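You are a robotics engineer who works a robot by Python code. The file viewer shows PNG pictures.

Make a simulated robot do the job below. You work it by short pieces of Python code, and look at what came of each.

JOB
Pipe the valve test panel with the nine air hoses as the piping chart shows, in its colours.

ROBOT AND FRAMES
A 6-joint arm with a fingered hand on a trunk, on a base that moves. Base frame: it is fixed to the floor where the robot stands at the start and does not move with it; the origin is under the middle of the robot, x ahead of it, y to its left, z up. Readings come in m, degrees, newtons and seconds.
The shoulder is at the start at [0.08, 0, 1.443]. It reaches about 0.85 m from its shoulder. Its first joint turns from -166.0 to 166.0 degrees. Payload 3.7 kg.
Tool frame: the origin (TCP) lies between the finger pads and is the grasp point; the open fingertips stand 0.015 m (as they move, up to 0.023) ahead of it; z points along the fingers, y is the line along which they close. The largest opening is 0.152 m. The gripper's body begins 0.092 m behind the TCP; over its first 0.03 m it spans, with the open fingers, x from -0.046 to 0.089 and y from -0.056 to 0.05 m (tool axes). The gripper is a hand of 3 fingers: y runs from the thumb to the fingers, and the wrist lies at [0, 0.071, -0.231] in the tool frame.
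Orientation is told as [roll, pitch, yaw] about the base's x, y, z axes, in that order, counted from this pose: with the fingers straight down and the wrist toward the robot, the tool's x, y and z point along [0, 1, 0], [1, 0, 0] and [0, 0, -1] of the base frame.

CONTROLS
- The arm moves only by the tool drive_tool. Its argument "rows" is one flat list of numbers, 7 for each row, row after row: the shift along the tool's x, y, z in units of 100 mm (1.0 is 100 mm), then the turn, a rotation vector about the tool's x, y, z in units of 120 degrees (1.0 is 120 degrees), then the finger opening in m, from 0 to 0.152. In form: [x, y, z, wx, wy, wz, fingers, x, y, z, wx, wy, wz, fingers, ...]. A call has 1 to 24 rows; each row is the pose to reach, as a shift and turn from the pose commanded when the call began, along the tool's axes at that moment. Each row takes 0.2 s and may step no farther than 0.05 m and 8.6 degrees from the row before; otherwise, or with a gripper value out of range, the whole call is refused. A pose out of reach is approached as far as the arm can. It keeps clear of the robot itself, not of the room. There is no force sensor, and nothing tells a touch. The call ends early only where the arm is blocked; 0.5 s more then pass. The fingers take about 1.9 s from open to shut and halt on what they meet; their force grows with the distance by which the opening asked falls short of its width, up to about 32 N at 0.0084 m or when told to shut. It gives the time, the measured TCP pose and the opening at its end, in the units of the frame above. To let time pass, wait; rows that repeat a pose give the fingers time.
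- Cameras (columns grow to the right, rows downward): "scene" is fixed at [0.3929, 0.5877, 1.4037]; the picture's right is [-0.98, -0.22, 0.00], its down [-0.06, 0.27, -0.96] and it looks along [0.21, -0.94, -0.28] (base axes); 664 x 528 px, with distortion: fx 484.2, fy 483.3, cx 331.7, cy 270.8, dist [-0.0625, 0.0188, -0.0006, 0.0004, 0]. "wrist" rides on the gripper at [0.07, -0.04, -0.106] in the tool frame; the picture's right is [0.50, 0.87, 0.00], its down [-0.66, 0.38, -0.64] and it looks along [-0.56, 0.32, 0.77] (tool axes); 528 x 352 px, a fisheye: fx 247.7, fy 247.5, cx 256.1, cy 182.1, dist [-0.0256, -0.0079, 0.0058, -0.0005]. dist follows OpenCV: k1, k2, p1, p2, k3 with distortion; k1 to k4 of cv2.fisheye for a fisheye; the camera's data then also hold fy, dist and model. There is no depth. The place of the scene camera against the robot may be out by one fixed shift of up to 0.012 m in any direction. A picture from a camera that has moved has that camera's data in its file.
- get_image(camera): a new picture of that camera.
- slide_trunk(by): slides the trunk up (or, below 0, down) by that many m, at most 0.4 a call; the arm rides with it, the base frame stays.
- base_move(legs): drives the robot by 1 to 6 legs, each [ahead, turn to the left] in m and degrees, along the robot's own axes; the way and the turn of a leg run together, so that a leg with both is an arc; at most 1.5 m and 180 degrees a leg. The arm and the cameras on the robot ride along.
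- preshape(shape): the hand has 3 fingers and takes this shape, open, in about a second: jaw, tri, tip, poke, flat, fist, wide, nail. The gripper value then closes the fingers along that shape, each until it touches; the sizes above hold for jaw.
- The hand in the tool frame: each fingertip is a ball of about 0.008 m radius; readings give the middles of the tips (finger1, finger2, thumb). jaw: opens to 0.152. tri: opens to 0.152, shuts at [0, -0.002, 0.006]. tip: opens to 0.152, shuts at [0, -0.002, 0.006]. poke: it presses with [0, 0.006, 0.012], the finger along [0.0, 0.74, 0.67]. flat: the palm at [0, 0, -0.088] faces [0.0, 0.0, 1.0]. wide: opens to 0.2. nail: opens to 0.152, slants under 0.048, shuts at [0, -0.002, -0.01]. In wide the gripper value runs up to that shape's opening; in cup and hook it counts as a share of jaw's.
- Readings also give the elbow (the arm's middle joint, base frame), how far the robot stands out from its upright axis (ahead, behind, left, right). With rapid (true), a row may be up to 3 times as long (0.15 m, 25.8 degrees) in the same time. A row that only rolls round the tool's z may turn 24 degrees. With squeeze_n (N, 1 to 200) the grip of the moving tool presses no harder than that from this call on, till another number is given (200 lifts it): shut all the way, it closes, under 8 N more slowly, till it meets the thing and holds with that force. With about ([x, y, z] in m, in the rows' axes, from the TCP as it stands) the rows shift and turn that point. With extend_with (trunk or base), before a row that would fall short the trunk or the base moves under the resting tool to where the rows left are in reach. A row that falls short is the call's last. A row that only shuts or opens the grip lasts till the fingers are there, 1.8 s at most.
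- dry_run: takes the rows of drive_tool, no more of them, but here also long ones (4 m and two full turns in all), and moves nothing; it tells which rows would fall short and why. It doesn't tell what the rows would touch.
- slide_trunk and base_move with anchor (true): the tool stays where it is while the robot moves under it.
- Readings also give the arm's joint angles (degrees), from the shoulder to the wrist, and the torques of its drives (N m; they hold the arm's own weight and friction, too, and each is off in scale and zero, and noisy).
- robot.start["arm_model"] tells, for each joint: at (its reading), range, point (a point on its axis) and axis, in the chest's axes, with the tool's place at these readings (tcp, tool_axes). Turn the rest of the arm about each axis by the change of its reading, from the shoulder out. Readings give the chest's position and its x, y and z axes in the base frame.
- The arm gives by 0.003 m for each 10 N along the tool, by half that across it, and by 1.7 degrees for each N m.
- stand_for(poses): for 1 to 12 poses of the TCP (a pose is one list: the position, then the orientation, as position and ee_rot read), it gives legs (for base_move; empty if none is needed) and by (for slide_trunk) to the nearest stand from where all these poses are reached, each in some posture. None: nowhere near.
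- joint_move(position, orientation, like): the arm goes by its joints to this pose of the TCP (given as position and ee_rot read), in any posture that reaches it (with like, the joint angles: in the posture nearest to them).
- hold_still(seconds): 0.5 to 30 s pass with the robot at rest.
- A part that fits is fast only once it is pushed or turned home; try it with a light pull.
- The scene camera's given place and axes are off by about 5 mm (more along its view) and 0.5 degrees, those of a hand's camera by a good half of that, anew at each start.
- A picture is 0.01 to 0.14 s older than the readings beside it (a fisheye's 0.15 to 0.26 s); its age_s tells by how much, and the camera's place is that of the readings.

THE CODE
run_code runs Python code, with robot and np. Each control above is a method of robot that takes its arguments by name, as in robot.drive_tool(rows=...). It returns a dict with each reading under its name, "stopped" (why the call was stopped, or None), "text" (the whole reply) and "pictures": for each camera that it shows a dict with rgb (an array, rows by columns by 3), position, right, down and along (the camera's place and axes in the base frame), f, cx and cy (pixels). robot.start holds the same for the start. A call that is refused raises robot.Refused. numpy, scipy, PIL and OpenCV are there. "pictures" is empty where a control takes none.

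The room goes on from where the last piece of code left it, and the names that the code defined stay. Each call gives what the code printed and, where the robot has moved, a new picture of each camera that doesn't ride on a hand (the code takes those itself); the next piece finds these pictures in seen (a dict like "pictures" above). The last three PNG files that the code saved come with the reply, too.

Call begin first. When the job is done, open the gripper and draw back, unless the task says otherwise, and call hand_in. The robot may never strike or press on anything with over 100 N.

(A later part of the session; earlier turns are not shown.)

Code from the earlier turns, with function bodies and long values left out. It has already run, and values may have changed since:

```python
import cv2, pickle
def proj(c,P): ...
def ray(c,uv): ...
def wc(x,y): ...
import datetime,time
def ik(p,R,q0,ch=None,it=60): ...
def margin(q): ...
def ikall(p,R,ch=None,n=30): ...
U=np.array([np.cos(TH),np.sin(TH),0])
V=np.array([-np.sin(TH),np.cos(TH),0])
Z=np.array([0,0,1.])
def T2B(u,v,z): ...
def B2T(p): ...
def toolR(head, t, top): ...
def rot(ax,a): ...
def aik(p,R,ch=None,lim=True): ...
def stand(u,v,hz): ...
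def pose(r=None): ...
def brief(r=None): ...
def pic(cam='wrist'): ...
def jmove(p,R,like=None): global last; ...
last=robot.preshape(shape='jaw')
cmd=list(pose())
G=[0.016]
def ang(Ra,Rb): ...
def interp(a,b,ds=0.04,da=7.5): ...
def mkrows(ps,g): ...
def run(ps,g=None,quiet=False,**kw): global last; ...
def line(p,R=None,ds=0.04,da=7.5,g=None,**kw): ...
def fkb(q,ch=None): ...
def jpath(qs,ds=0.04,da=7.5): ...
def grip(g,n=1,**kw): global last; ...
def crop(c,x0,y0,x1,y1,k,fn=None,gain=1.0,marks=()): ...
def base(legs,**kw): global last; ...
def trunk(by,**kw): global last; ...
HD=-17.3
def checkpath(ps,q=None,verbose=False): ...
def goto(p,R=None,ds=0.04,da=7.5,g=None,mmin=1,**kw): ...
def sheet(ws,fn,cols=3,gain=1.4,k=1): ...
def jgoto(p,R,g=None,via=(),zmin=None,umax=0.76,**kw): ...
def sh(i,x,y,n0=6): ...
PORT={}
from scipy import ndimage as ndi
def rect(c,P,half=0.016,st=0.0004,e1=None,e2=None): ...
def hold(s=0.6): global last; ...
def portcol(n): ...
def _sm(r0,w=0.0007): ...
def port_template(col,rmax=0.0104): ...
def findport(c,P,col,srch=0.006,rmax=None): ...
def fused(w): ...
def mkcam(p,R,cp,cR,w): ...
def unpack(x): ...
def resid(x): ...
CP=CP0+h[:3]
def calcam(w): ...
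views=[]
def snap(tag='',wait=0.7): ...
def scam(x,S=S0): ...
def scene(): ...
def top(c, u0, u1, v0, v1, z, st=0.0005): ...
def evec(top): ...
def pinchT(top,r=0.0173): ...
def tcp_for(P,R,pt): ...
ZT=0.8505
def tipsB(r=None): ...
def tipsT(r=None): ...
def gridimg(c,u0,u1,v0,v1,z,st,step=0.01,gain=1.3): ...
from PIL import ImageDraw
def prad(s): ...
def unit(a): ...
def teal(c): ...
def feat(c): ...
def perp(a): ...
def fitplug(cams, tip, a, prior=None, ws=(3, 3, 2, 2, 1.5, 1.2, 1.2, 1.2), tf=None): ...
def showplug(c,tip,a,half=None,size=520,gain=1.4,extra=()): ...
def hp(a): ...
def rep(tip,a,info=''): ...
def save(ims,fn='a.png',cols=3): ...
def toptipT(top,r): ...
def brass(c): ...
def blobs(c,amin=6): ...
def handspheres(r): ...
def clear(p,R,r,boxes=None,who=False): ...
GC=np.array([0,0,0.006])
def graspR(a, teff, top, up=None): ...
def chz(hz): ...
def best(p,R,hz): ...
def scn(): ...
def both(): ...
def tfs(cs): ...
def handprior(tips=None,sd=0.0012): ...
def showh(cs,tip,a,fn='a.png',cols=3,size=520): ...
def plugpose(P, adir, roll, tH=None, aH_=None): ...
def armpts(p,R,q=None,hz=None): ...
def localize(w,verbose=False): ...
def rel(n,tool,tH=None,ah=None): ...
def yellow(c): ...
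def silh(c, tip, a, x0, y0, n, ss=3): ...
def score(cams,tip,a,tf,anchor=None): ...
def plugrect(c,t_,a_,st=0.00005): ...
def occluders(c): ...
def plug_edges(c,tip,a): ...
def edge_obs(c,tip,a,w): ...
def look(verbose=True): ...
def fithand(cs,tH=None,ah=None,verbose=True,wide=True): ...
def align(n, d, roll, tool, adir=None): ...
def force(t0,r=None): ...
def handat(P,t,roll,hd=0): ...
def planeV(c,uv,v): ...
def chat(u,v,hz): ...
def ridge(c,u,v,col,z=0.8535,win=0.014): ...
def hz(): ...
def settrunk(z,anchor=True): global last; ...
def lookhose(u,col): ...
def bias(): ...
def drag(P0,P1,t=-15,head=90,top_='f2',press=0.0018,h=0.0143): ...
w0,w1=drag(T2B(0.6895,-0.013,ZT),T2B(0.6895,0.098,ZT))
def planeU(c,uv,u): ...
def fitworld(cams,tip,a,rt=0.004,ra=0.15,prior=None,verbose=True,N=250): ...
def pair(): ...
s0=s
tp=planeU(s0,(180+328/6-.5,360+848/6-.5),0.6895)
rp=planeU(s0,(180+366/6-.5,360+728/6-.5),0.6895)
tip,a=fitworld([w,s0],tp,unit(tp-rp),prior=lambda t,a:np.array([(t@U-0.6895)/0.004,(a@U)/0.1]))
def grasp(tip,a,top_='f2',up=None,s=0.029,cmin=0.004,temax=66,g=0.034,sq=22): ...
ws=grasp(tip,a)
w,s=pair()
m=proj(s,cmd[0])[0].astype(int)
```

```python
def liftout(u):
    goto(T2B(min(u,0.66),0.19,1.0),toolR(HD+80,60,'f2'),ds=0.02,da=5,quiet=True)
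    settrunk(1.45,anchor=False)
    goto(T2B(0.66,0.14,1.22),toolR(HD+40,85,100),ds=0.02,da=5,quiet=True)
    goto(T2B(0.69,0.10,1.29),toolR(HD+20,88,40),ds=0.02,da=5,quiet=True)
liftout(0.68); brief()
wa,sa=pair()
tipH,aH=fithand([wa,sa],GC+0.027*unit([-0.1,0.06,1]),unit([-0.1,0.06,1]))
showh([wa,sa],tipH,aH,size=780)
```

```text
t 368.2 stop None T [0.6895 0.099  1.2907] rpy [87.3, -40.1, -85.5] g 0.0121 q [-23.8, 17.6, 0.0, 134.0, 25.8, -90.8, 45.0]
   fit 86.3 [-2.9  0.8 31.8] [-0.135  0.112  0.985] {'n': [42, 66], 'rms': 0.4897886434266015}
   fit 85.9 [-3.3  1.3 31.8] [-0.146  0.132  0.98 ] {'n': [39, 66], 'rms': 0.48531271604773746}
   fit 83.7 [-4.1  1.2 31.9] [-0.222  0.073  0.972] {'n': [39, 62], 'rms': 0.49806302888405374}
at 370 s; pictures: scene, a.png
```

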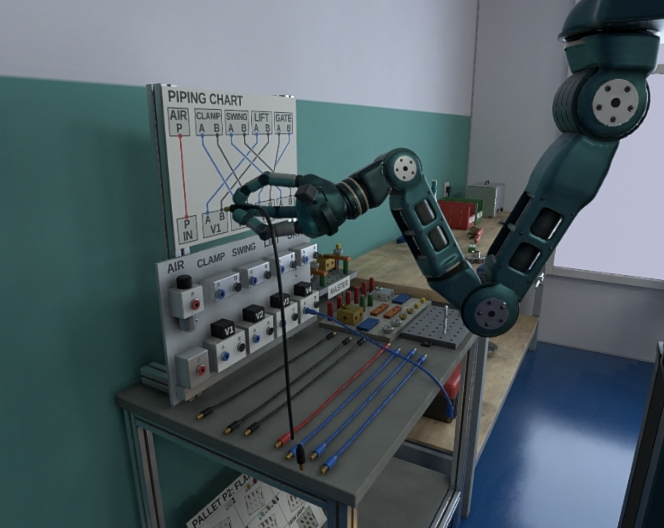

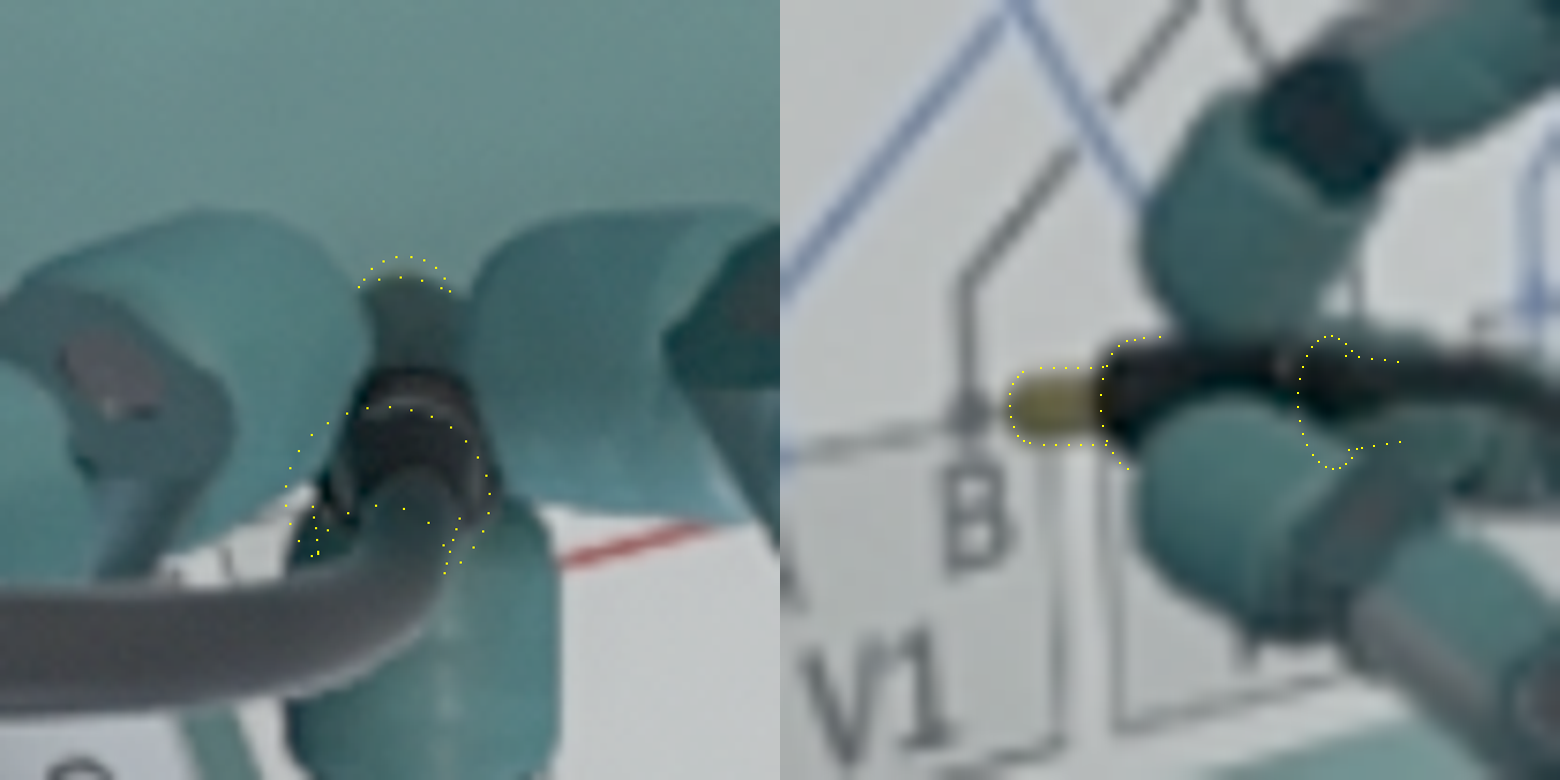

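```python
COL=['k']
def colmap(c,col):
    k='cm'+col
    if k not in c:
        f=cv2.GaussianBlur(c['rgb'].astype(np.float32),(0,0),0.5); r,g,b=f[...,0],f[...,1],f[...,2]; v=f.max(2)
        if col=='b': m=np.clip((b/(g+3)-1.15)/0.2,-1,1)
        elif col=='r': m=np.clip((r/(g+3)-1.15)/0.35,-1,1)
        else:
            tl=np.clip((g/(r+2)-1.2)/0.3,0,1); m=np.clip((48-v)/25,-1,1)*0.9-0.9*tl*np.clip(v/45,0,1)+0.15; m=np.clip(m,-1,1)
        c[k]=m
    return c[k]
def surf(c,tip,a):
    C=np.array(c['position']); vd=unit(tip-0.02*a-C); n=unit(np.cross(a,vd)); b=np.cross(a,n); ph=np.arange(16)*np.pi/8+0.1; d=np.cos(ph)[:,None]*n+np.sin(ph)[:,None]*b
    X=[];Wt=[]; f=np.maximum(-d@vd,0)
    for s in np.arange(0.015,0.036,0.004): X.append(tip-s*a+0.007*d); Wt.append(f*0.004*0.00275*np.clip(f*2.2,0,1))
    for s in(0.039,0.043): X.append(tip-s*a+0.0045*d); Wt.append(f*0.004*0.0018)
    ca=vd@a
    if ca>0:
        X.append(tip-0.037*a+0.0058*d); Wt.append(np.full(16,ca*0.0023*0.002)); X.append(tip-0.045*a+0.003*d); Wt.append(np.full(16,ca*0.003*0.001))
    X=np.vstack(X);Wt=np.concatenate(Wt); m=Wt>0; X=X[m];Wt=Wt[m]
    S=occluders(c)
    if len(S):
        D=C-X; D/=np.linalg.norm(D,axis=1)[:,None]; O=S[None,:,:3]-X[:,None]; tt=np.maximum((O*D[:,None]).sum(2),0); Wt=Wt*~(np.linalg.norm(O-tt[...,None]*D[:,None],axis=2)<S[None,:,3]).any(1)
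    uv=proj(c,X); v=ndi.map_coordinates(colmap(c,COL[0]),[uv[:,1],uv[:,0]],order=1,mode='nearest')
    return (Wt*(np.minimum(v,0.5)-0.3)).sum()*1e6
_score0=score
def score(cams,tip,a,tf,anchor=None):
    return _score0(cams,tip,a,tf,anchor)+sum(surf(c,R@tip+t,R@a)*(0.35 if c['model']=='fisheye' else 0.2) for c,(R,t) in zip(cams,tf))
def fithand(cs,tH=None,ah=None,verbose=True,wide=True,N=None):
    tH=tipH if tH is None else tH; ah=aH if ah is None else ah; tf=tfs(cs); tips=cs[0]['tips']
    c0=0.5*(GC+tips.mean(0)); pr=handprior([c0],0.0013); rs=np.random.RandomState(2)
    def sc_(t,a): return score(cs,t,a,tf,tH)-1.0*(pr(t,a)**2).sum()
    pop=[(sc_(tH,ah),tH,ah)]
    for gen,(sa_,sl,sp,n) in enumerate([(0.17,0.003,0.0012,500),(0.07,0.0015,0.0008,250),(0.035,0.0008,0.0005,200)][0 if wide else 1:]):
        el=pop[:1] if gen==0 else pop[:10]
        for k in range(n):
            _,t,a=el[k%len(el)]; L=(t-c0)@a; aa=unit(a+sa_*rs.randn(3)); piv=L*(1 if gen==0 else rs.rand()*1.4)
            tt=t-piv*a+(piv+sl*rs.randn())*aa+sp*rs.randn(3); pop.append((sc_(tt,aa),tt,aa))
        pop.sort(key=lambda x:-x[0])
    out=[]
    for sc,t,a in pop[:6]:
        t,a,info=fitplug(cs,t,a,prior=pr,tf=tf,ws=(1.2,1.2,1.2)); out.append((sc_(t,a),t,a,info))
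    out.sort(key=lambda x:-x[0])
    if verbose:
        for o in out[:3]: print('   fit',round(o[0],1),(o[1]*1000).round(1),o[2].round(3),o[3])
    top3=[o for o in out[:3] if o[0]>out[0][0]-3]
    return np.mean([o[1] for o in top3],0),unit(np.mean([o[2] for o in top3],0))
t0=time.time(); a0=unit([-0.22,0.12,1]); tipH,aH=fithand([wa,sa],GC+0.026*a0,a0); print(time.time()-t0)
showh([wa,sa],tipH,aH,size=780)
```

```text
fit 89.5 [-4.7  1.4 32. ] [-0.258  0.089  0.962] {'n': [45, 62], 'rms': 0.5431323418359406}
   fit 88.7 [-4.8  1.4 32. ] [-0.26   0.085  0.962] {'n': [38, 61], 'rms': 0.49136512536351135}
   fit 87.0 [-4.   1.5 32. ] [-0.159  0.128  0.979] {'n': [42, 65], 'rms': 0.5540196859705081}
14.25404143333435
at 370 s; pictures: a.png
```

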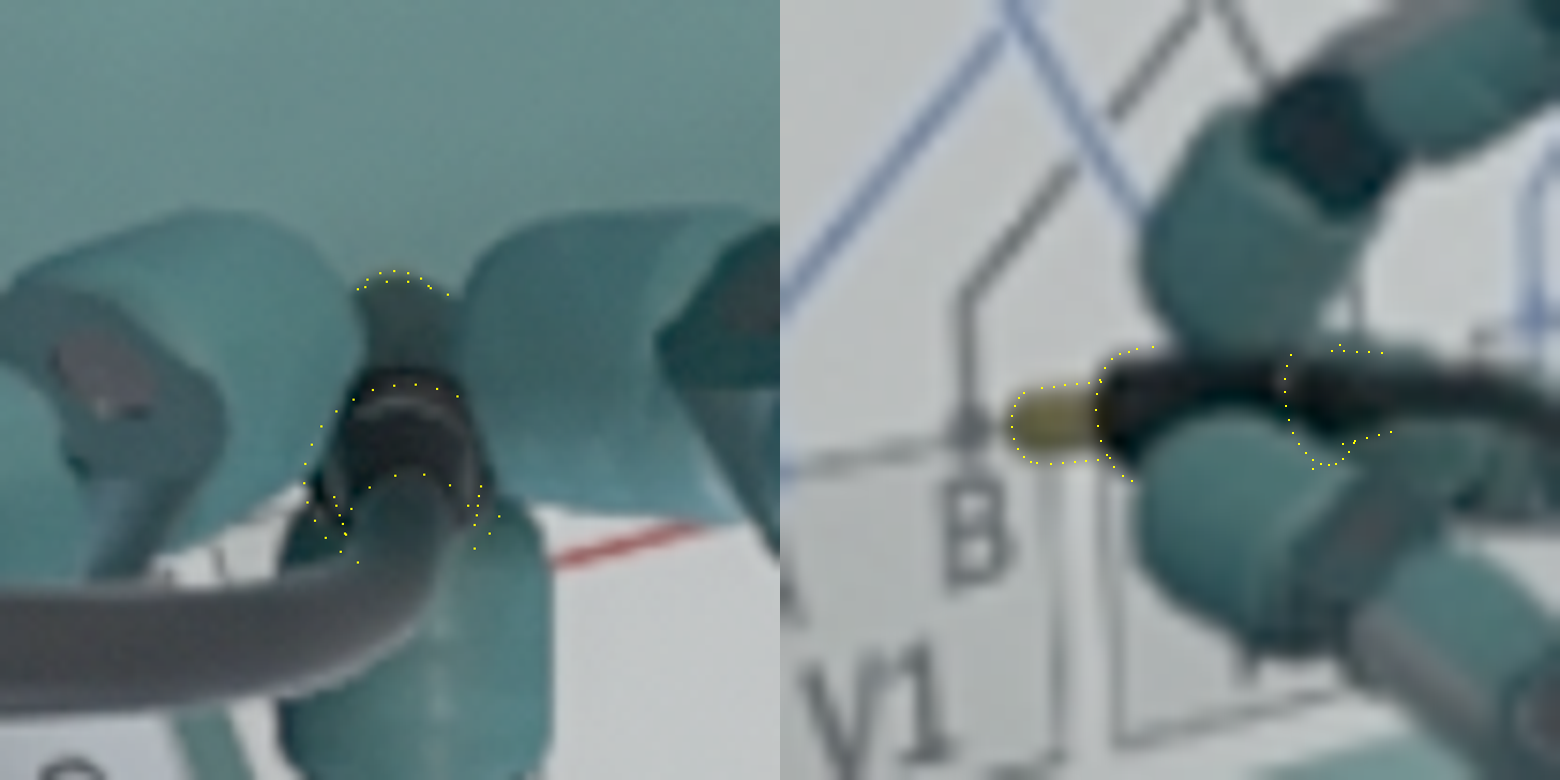

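```python
def plan_trunk(poses,cands=np.arange(1.22,1.47,0.02)):
    bst=(-1e9,None)
    for z in cands:
        m=1e9
        for p,R in poses:
            s_=aik(p,R,chz(z))
            m=min(m,max([min(margin(q),(q[3]-30)*0.7,abs(q[5])-5) for q in s_]) if s_ else -999)
        if m>bst[0]: bst=(m,z)
    return bst
def lane(v,roll,dv=0.0):
    goto(*plugpose(T2B(0.75,max(v,-0.12),1.30),U,35),ds=0.02,da=5,quiet=True)
    if v<-0.12: goto(*plugpose(T2B(0.745,max(v,-0.34),1.29),U,40),ds=0.02,da=5,quiet=True)
    base([[-0.20,0]]); hold(1.0)
    goto(*plugpose(T2B(0.545,v+dv,1.06),U,roll),ds=0.02,da=5,quiet=True)
    s1=scene()
    b=last['robot x, y, heading']; base([[0.146-B2T([b[0],b[1],0])[0],0]])
    return s1
tipH,aH=np.array([-0.0052,0.0016,0.0318]),unit([-0.28,0.1,0.95])
print(plan_trunk([plugpose(PORT['V4B']+d*U,U,r) for d in(-0.08,0.025) for r in(100,150)]))
s1=lane(-0.381,110,-0.015)
s=scene(); save([s1['rgb'],s['rgb']])
```

```text
(np.float64(26.69455884948245), np.float64(1.26))
base T [-0.0506 -0.152   0.    ] -17.1 None
t 382.6 stop None T [ 0.5118 -0.3461  1.2905] rpy [101.1, -41.9, -99.7] g 0.012 q [48.8, 27.6, 0.0, 103.5, 77.8, -104.7, -0.7]
base T [ 0.1436 -0.152   0.    ] -16.9 None
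t 389.9 stop None T [ 0.7118 -0.3972  1.0614] rpy [-57.4, -69.4, 55.4] g 0.012 q [45.8, 16.3, 0.0, 91.1, 27.4, -75.5, -67.8]
at 390 s; pictures: scene, a.png
```

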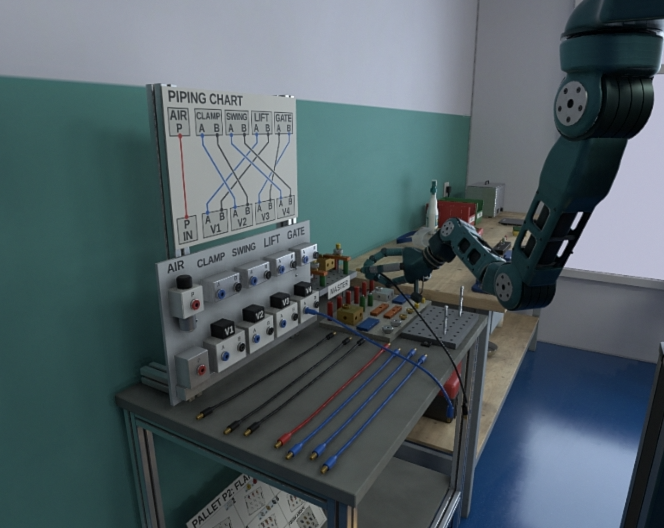

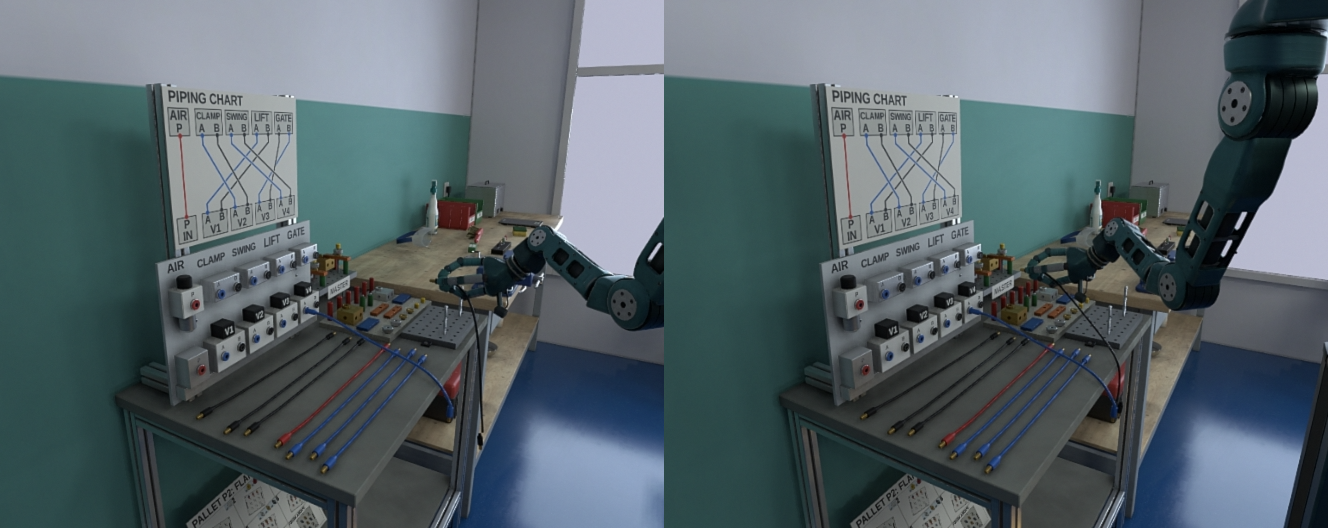

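```python
settrunk(1.28)
goto(*plugpose(T2B(0.82,-0.375,1.0),U,150),ds=0.015,da=5,quiet=True); wa,sa=look()
goto(*plugpose(T2B(0.825,-0.381,0.985),U,95),ds=0.015,da=5,quiet=True); wb,sb_=look()
tipH,aH=fithand([wb,sa,sb_])
showh([wa,sa,wb,sb_],tipH,aH,cols=2,size=640)
```

```text
loc ['V4B', 'V3B', 'V3A', 'V2B', 'V2A'] [-0.2   0.02  0.8 ] [ 0.05 -0.02  0.02] res 0.14
   loc ['V4B', 'LIFTA'] [ 0.21 -0.68  0.19] [ 0.04 -0.01 -0.01] res 0.04
   fit 130.0 [-3.7  1.2 33.4] [-0.203  0.123  0.972] {'n': [36, 59, 42], 'rms': 0.4679611153996559}
   fit 129.9 [-3.6  1.  33.5] [-0.192  0.118  0.974] {'n': [39, 59, 41], 'rms': 0.5084625165799426}
   fit 129.5 [-3.7  1.2 33.5] [-0.201  0.121  0.972] {'n': [35, 59, 43], 'rms': 0.48963526368078103}
at 404 s; pictures: scene, a.png
```

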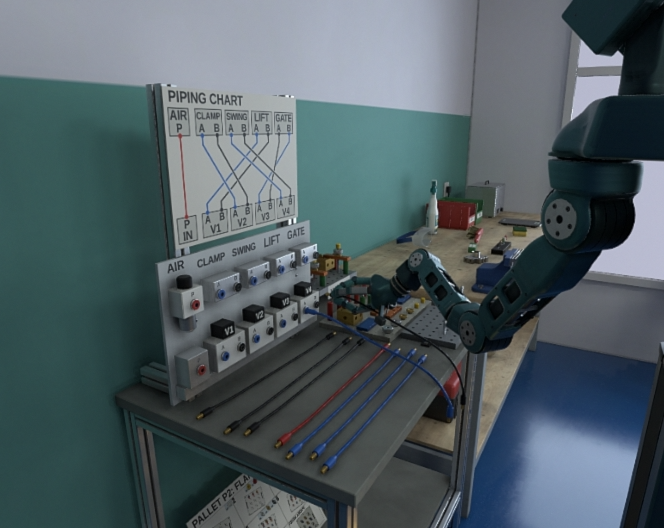

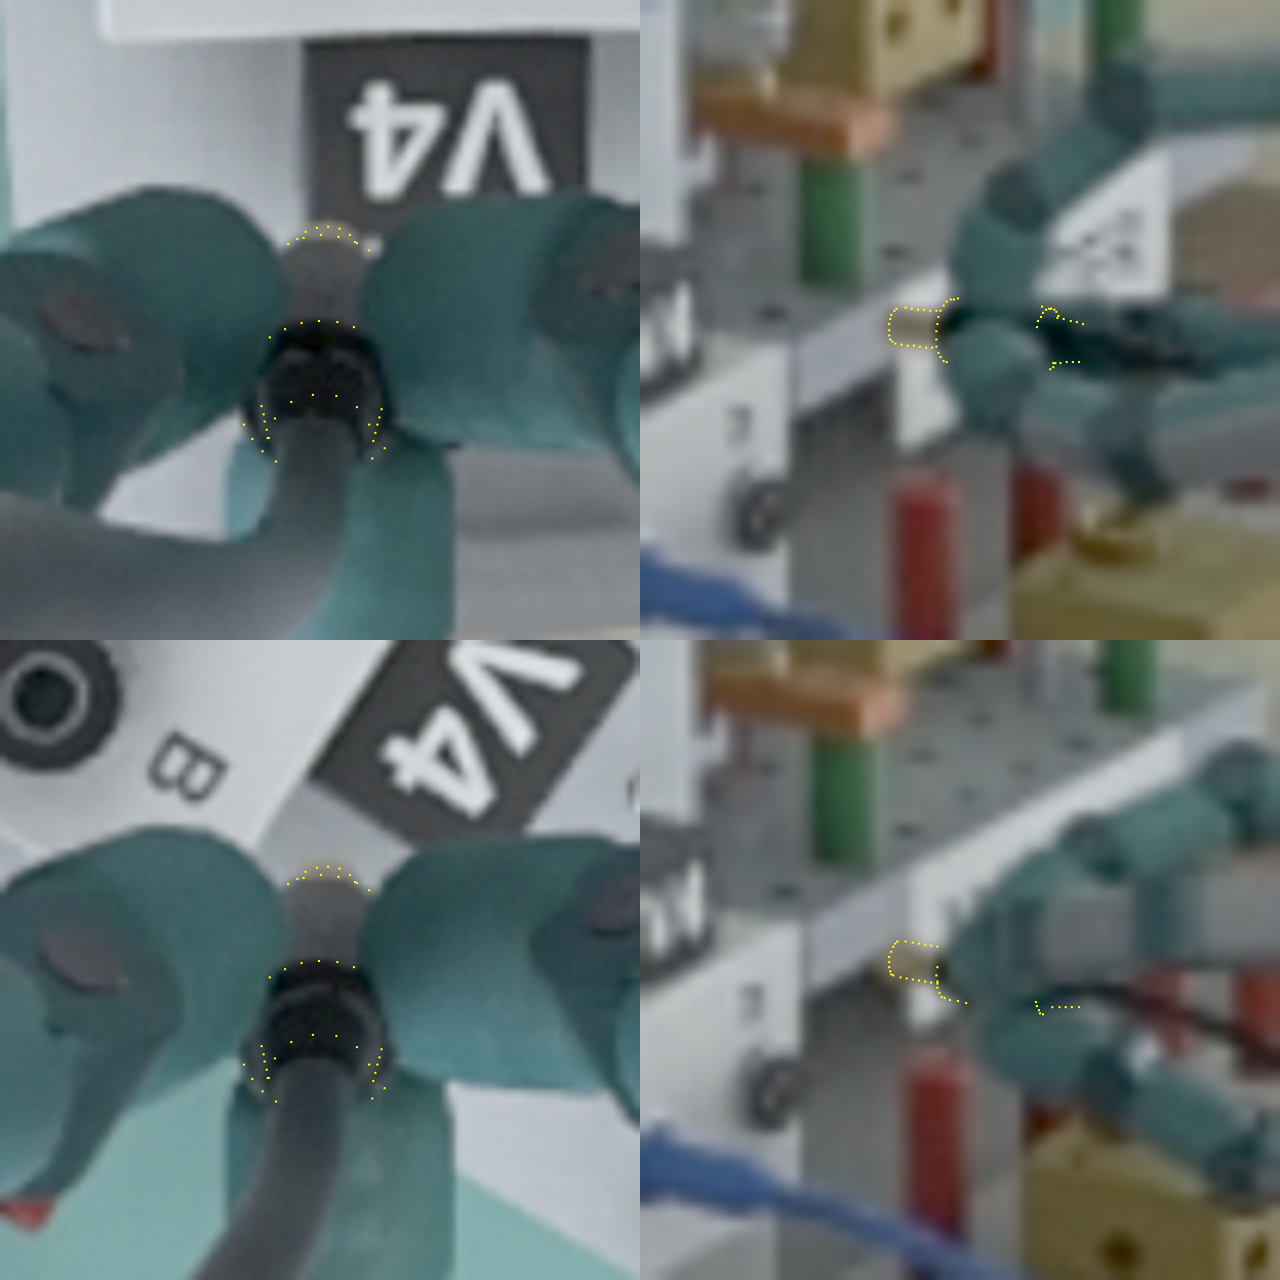

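```python
def approach(n,roll,off=(0,0)):
    P=PORT[n]; o=off[0]*V+off[1]*Z
    goto(*plugpose(P-0.03*U,U,roll),ds=0.012,da=5,quiet=True); w,s=look(False)
    p,R=align(n,-0.012,roll,w['tool']); goto(p+o,R,ds=0.005,quiet=True); w,s=look(False); print('at -12',rel(n,w['tool']))
    return w,s
def insert(n,roll,w,off=(0,0),fmax=19):
    global T0
    o=off[0]*V+off[1]*Z
    p,R=align(n,-0.004,roll,w['tool']); goto(p+o,R,ds=0.004,quiet=True); w,s=look(False); r=rel(n,w['tool'])[0]; print('at -4',rel(n,w['tool']))
    T0=np.array(last['joint torques']); ws=[w]
    corr=-(r[1]/1000-off[0])*V-(r[2]/1000-off[1])*Z; goto(cmd[0]+0.7*corr+(-0.002-r[0]/1000)*U,quiet=True)
    log=[]
    for k in range(18):
        goto(cmd[0]+0.002*U,quiet=True); w=snap(wait=0.5); f=force(T0); w,_=localize(w); r=rel(n,w['tool'])[0]; ws.append(w); log.append((r[0],f[0]))
        print('  ',r,'F',f.round(1),last['grip_width'])
        if (r[0]<2.8 and f[0]>7) or f[0]>fmax or np.hypot(f[1],f[2])>9: break
    return ws,log
def showws(ws,fn='a.png'):
    idx=np.unique(np.linspace(0,len(ws)-1,8).round().astype(int)); save([np.array(crop(ws[i],215,105,305,205,4,None,1.6)) for i in idx],fn,cols=4)
tipH,aH=np.array([-0.0040,0.0013,0.0330]),unit([-0.215,0.125,0.97])
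w,s=approach('V4B',140)
t2,a2_=fithand([w,s],wide=False); print(rel('V4B',w['tool'],t2,a2_))
showh([w,s],t2,a2_,size=780)
```

```text
at -12 (array([-11.66,   0.68,  -0.43]), (0.1, 0.2))
   fit 82.9 [-3.5 -0.5 34.9] [-0.18   0.068  0.981] {'n': [35, 53], 'rms': 0.48244468890772546}
   fit 82.7 [-2.8  0.3 33.8] [-0.143  0.037  0.989] {'n': [37, 52], 'rms': 0.5297296515164077}
   fit 82.2 [-3.2  0.6 34.6] [-0.175  0.096  0.98 ] {'n': [33, 53], 'rms': 0.45083994699889585}
(array([-10.61,   0.4 ,  -2.13]), (-0.6, -4.2))
at 410 s; pictures: scene, a.png
```

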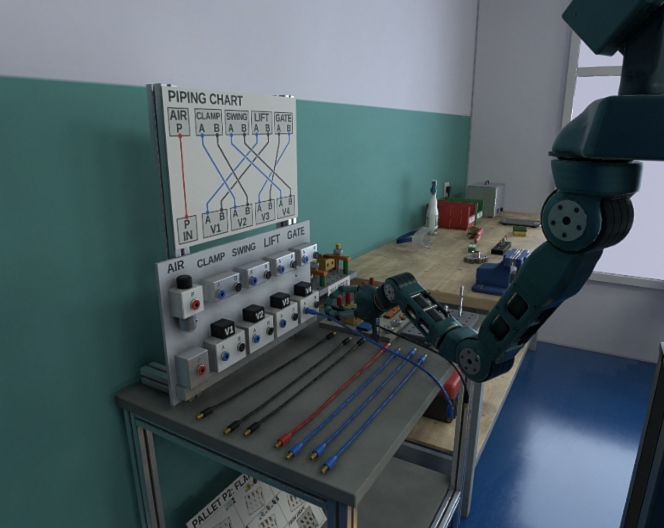

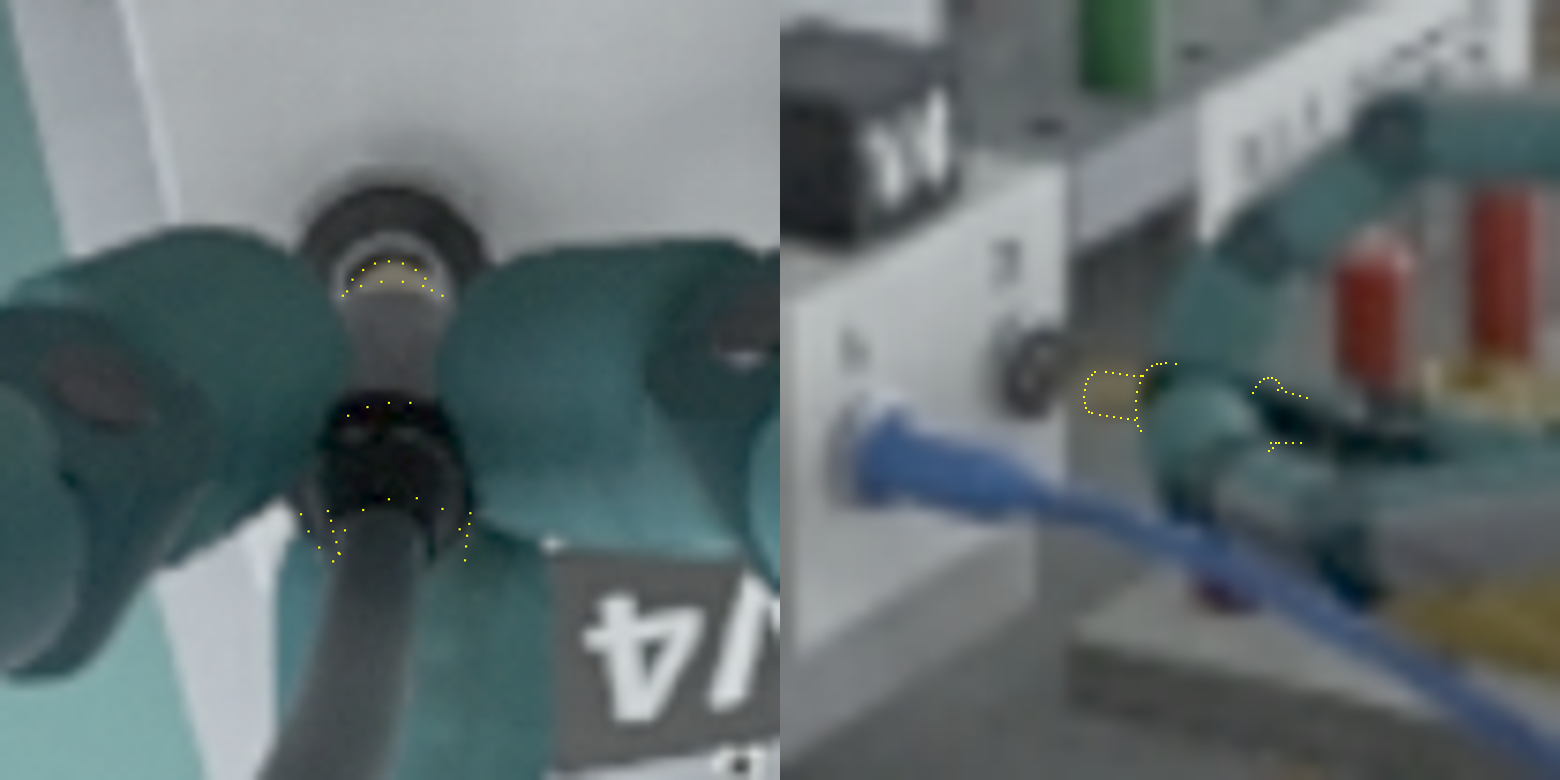

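```python
def showport(c,n,tH,ah,size=780,half=34):
    p,R=c['tool']; tip=p+R@tH; a=R@ah
    X,T,K=plug_edges(c,tip,a); uv=proj(c,X); m=proj(c,tip-0.012*a)[0]; half=half if c['model']=='fisheye' else 16
    k=size//(2*half); x0,y0=int(m[0])-half,int(m[1])-half
    im=crop(c,x0,y0,x0+2*half,y0+2*half,k,None,1.7); d=ImageDraw.Draw(im)
    for q in uv: x,y=(q+0.5-[x0,y0])*k; d.rectangle([x-0.5,y-0.5,x+0.5,y+0.5],fill='yellow')
    ph=np.arange(28)*2*np.pi/28
    for r in(0.0041,0.0098):
        for q in proj(c,PORT[n]+r*(np.cos(ph)[:,None]*V+np.sin(ph)[:,None]*Z)): x,y=(q+0.5-[x0,y0])*k; d.rectangle([x-1,y-1,x+1,y+1],fill='magenta')
    return np.array(im.resize((size,size)))
_,ob=localize(w,True)
save([showport(c,'V4B',t2,a2_) for c in(w,s)])
print(B2T(w['position']-PORT['V4B']))
```

```text
loc ['V3A', 'V2A', 'GATEA', 'LIFTA'] [ 0.01 -0.02 -0.04] [ 0. -0. -0.] res 0.02
[-0.1628  0.0098 -0.047 ]
at 410 s; pictures: a.png
```

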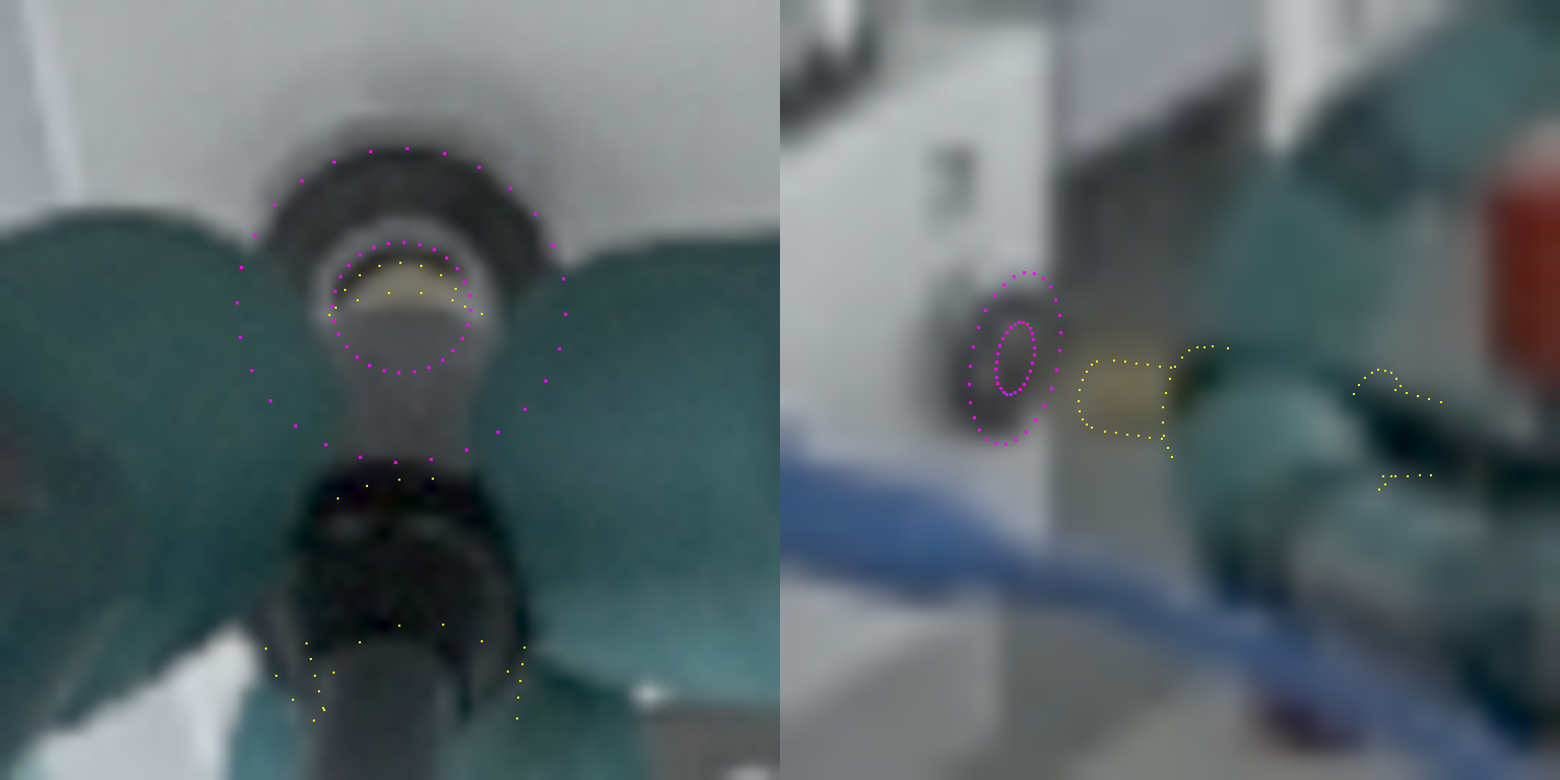

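```python
def tip_at(tH,zt):
    d=tH-CP; return CP+d*(zt-CP[2])/d[2]
tipH=tip_at(t2,0.0338)+0.0003*evec('f2'); aH=unit([-0.21,0.10,0.97]); print(tipH,rel('V4B',w['tool']))
p,R=align('V4B',-0.009,140,w['tool']); goto(p,R,ds=0.004,quiet=True); w,s=look(False); print(rel('V4B',w['tool']))
ws,log=insert('V4B',140,w); showws(ws)
```

```text
[-0.0031  0.0001  0.0338] (array([-11.22,   0.39,  -2.05]), (-0.8, -0.9))
(array([-9.1 , -1.  ,  0.51]), (0.0, -0.1))
at -4 (array([-4.41,  0.34, -0.63]), (-0.0, -0.1))
   [ 0.06 -0.16 -0.2 ] F [0.6 1.1 0.2] 0.0114
   [ 1.22 -0.37 -0.07] F [ 3.   0.6 -0.1] 0.0116
   [ 1.81 -0.56 -0.21] F [ 4.4  0.2 -0.5] 0.0118
   [ 4.76 -0.28 -0.14] F [3.7 0.4 0.2] 0.0116
   [ 5.36 -0.19 -0.2 ] F [5.7 0.4 0.2] 0.0117
   [ 5.92 -0.23 -0.24] F [8.7 0.  0.2] 0.0118
   [ 6.55 -0.07 -0.41] F [9.8 0.1 0.5] 0.0122
   [ 7.08 -0.32 -0.74] F [11.9 -0.3  0. ] 0.0127
   [ 7.53 -0.3  -0.61] F [15.2 -1.   0.5] 0.0126
   [ 8.33 -0.16 -0.86] F [17.2 -1.1 -0.7] 0.0127
!! stop None dp 0.013163126656992026 dr 0.5026521682554989
clock: 429.1
position: [0.6793, -0.6104, 0.9497]
ee_rot: [-72.5, -39.5, 64.7]
grip_width: 0.0127
shape: jaw
fingertips: [[0.0093, 0.0048, 0.0044], [-0.0065, 0.004, 0.0036], [0.0001, -0.0139, 0.0052]]
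joint angles: [26.2, 26.1, 0.0, 84.2, -7.7, -56.9, -56.6]
joint torques: [-5.7, 17.6, -0.17, 6.64, 0.82, 2.88, 0.69]
elbow: [0.3009, -0.3305, 0.9898]
joints allow a turn about the tool's z of: [270.0, -60.0]
trunk travel left (down, up): [-0.64, 0.2]
robot x, y, heading: [0.0918, -0.1878, -16.9]
stands out: [0.703, 0.268, 0.304, 0.304]
chest position: [0.0874, -0.1843, 1.2791]
chest axes: [[0.9572
Traceback (most recent call last):
  File "code73", line 6, in <module>
    ws,log=insert('V4B',140,w); showws(ws)
           ~~~~~~^^^^^^^^^^^^^
  File "code71", line 15, in insert
    goto(cmd[0]+0.002*U,quiet=True); w=snap(wait=0.5); f=force(T0); w,_=localize(w); r=rel(n,w['tool'])[0]; ws.append(w); log.append((r[0],f[0]))
    ~~~~^^^^^^^^^^^^^^^^^^^^^^^^^^^
  File "code14", line 16, in goto
    return run(ps,g,**kw)
  File "code10", line 27, in run
    raise RuntimeError('move fell short')
RuntimeError: move fell short
at 429 s; pictures: scene
```

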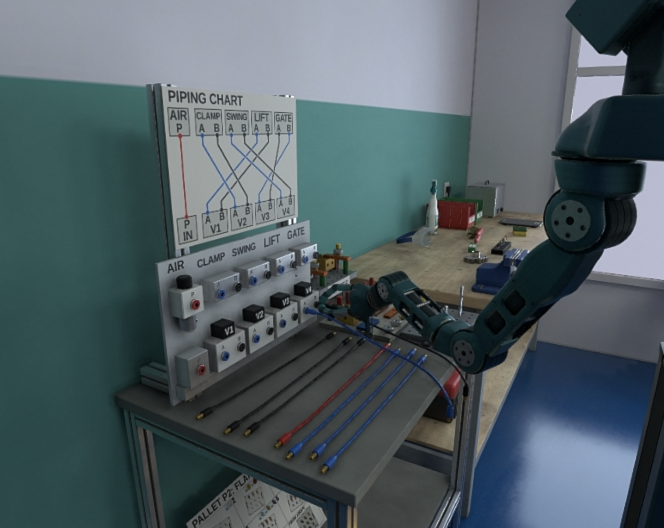

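```python
print(force(T0).round(1)); wl=snap()
cmd[0]=cmd[0]+0.013*U
def run(ps,g=None,quiet=False,**kw):
    global last
    if g is not None: G[0]=g
    i=0
    while i<len(ps):
        ch=ps[i:i+24]
        while len(ch)>1 and ang(cmd[1],ch[-1][1])>150: ch=ch[:-1]
        i+=len(ch)
        last=robot.drive_tool(rows=mkrows(ch,G[0]),**kw)
        cmd[0],cmd[1]=np.array(ch[-1][0]),np.array(ch[-1][1])
        p,R=pose(); dp=np.linalg.norm(p-cmd[0]); dr=ang(R,cmd[1])
        if last['stopped'] or dp>0.022 or dr>5:
            print('!! stop',last['stopped'],'dp',dp,'dr',dr); print(last['text'][:700])
            if last['stopped']: cmd[0],cmd[1]=p,R
            raise RuntimeError('move fell short')
    if not quiet: brief(); print('   err mm',(B2T(p)-B2T(cmd[0]))*1000,'deg',round(dr,2))
    return last
line(cmd[0]-0.014*U,ds=0.004,quiet=True); w,s=look(); print(rel('V4B',w['tool']),force(T0).round(1),last['grip_width'],tipsT().tolist())
t2,a2_=fithand([w],tipH-0.001*aH,aH); print(rel('V4B',w['tool'],t2,a2_))
wl,_=localize(wl)
save([showport(wl,'V4B',tipH,aH,520),showport(w,'V4B',t2,a2_,520),showport(s,'V4B',t2,a2_,520)])
save([np.array(crop(a_,215,105,305,205,4,None,1.6)) for a_ in views[-13:-1]],'b.png',cols=4)
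```

```text
[20.2 -1.6 -0.4]
   loc ['V3A', 'GATEA', 'LIFTA'] [-0.37 -0.01  0.04] [0.11 0.   0.05] res 0.09
(array([ 7.84,  0.32, -0.57]), (-0.1, 0.1)) [-1.1 -0.3 -0.1] 0.0119 [[9.299999999999999, 4.8, 4.4], [-7.8, 4.1000000000000005, 3.7], [-0.1, -14.7, 6.2]]
   fit 32.8 [-3.5  0.5 34.1] [-0.193  0.11   0.975] {'n': [35], 'rms': 0.509613489808628}
   fit 30.6 [-3.9  1.  35.2] [-0.185  0.112  0.976] {'n': [40], 'rms': 0.49353585643708353}
   fit 29.9 [-3.9  0.3 35.8] [-0.18  0.09  0.98] {'n': [33], 'rms': 0.43837428124455585}
(array([ 9.23,  0.33, -0.05]), (1.0, -0.9))
at 434 s; pictures: scene, a.png, b.png
```

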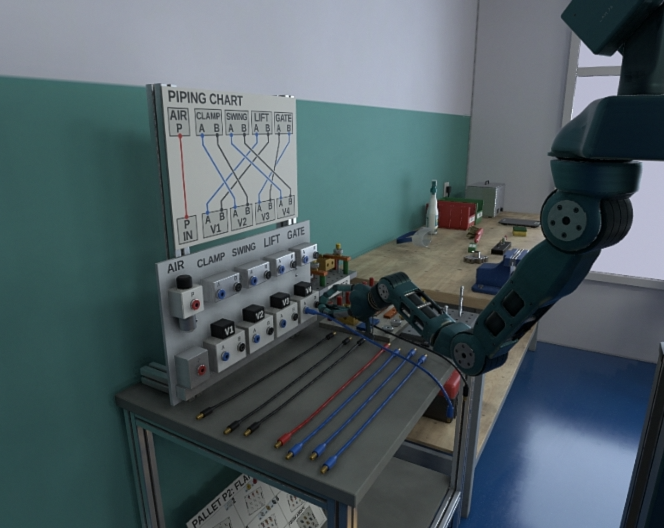

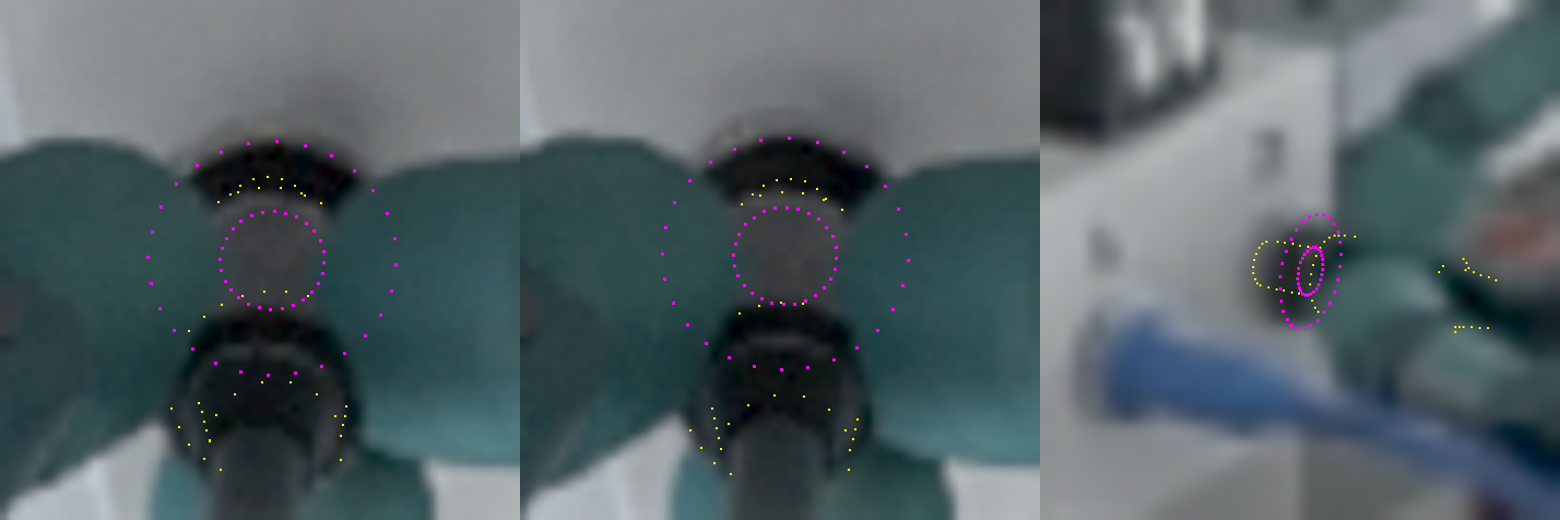

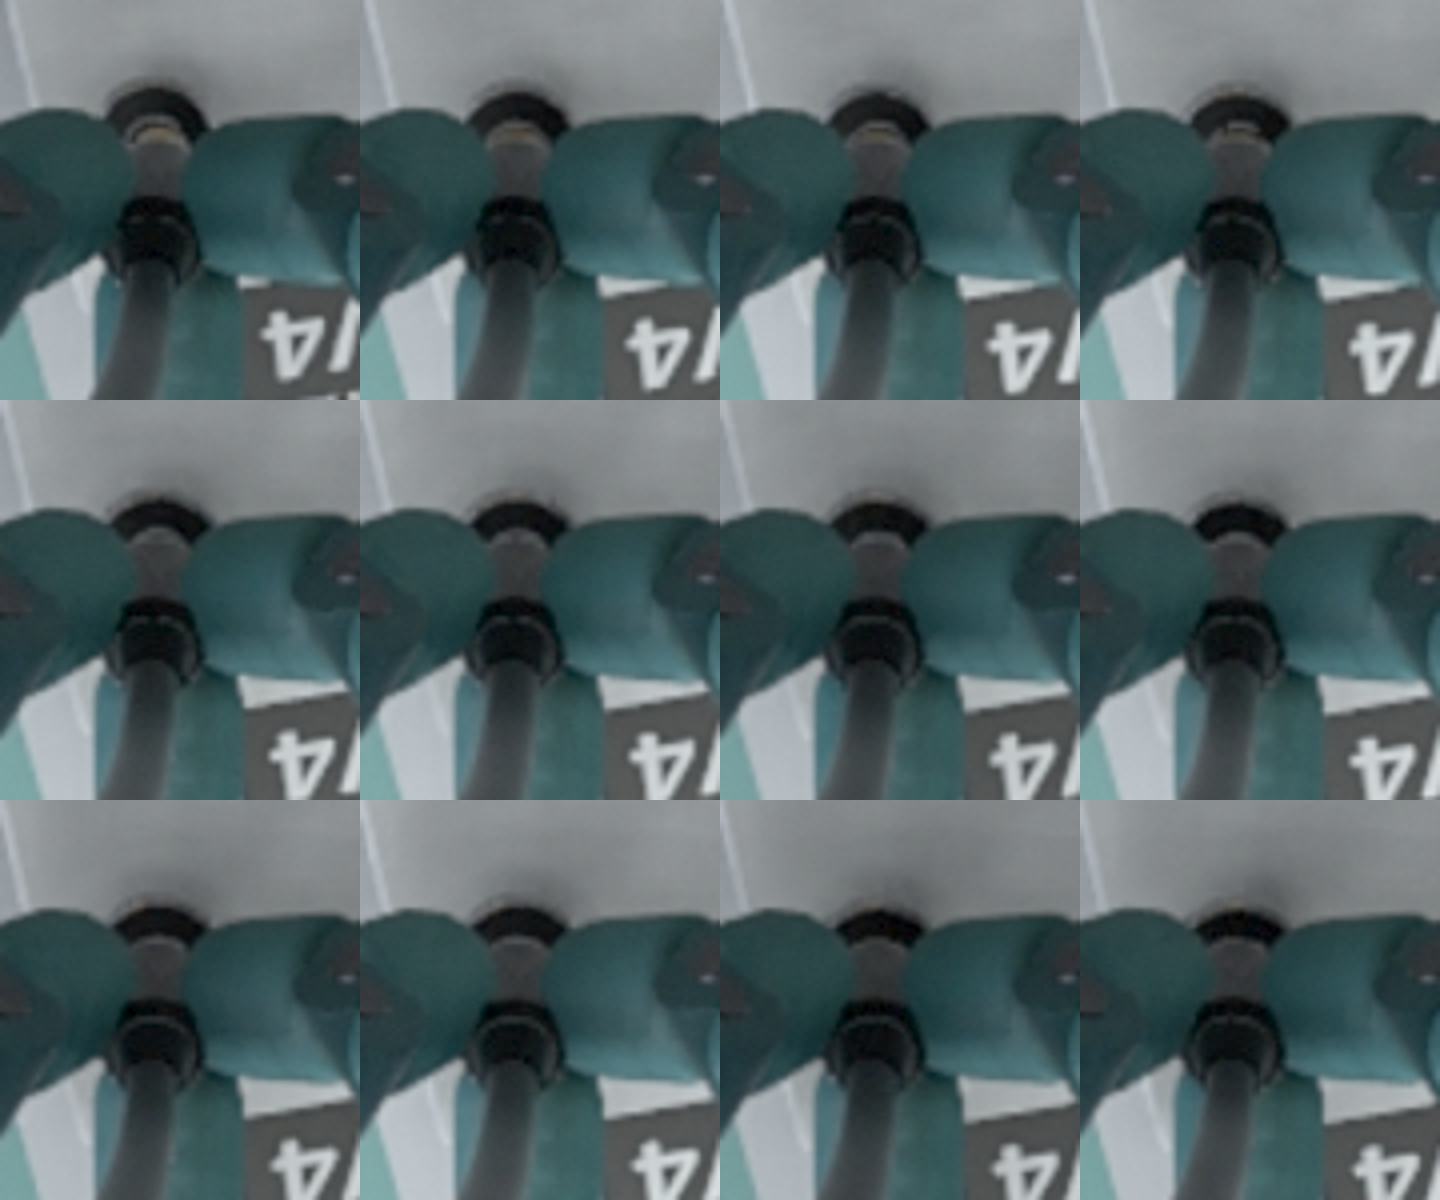

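```python
grip(0.0,squeeze_n=32); print(last['grip_width'])
def state(n,tag=''):
    w=snap(wait=0.5); f=force(T0); w,_=localize(w); r=rel(n,w['tool']); print('  ',tag,r[0],r[1],'F',f.round(1),last['grip_width']); return w,r[0],f
def about(base_,P,ax,deg):
    Q=rot(ax,np.radians(deg)); return P+Q@(base_[0]-P),Q@base_[1]
n='V4B'; ws=[]
goto(cmd[0]+0.009*U,ds=0.002,quiet=True); w,r0,f=state(n); ws.append(w)
b0=(cmd[0].copy(),cmd[1].copy()); Pm=PORT[n]+0.009*U
for ax,dg in[(V,3),(V,-3),(Z,3),(Z,-3),(Z,0)]:
    goto(*about(b0,Pm,ax,dg),da=1.5,quiet=True); w,r,f=state(n,str(dg)); ws.append(w)
    if r[0]>r0[0]+2: break
showws(ws)
```

```text
0.012
    [ 8.81 -0.24 -0.2 ] (-0.1, -0.2) F [10.8 -1.1 -1. ] 0.0121
   3 [ 8.76 -0.22 -0.75] (-0.4, -3.0) F [11.1 -1.8 -0.4] 0.0121
   -3 [ 9.42 -0.47  0.32] (-0.4, 2.8) F [ 7.1 -0.4  0.1] 0.0121
   3 [ 9.37  0.64 -0.39] (2.7, 0.1) F [ 9.  -1.3 -0.1] 0.0121
   -3 [ 9.85 -0.9  -0.13] (-3.2, 0.0) F [ 8.5 -1.3 -0.7] 0.0129
   0 [10.12 -0.19 -0.22] (-0.3, 0.1) F [ 8.9 -1.6 -1.2] 0.0126
at 448 s; pictures: scene, a.png
```

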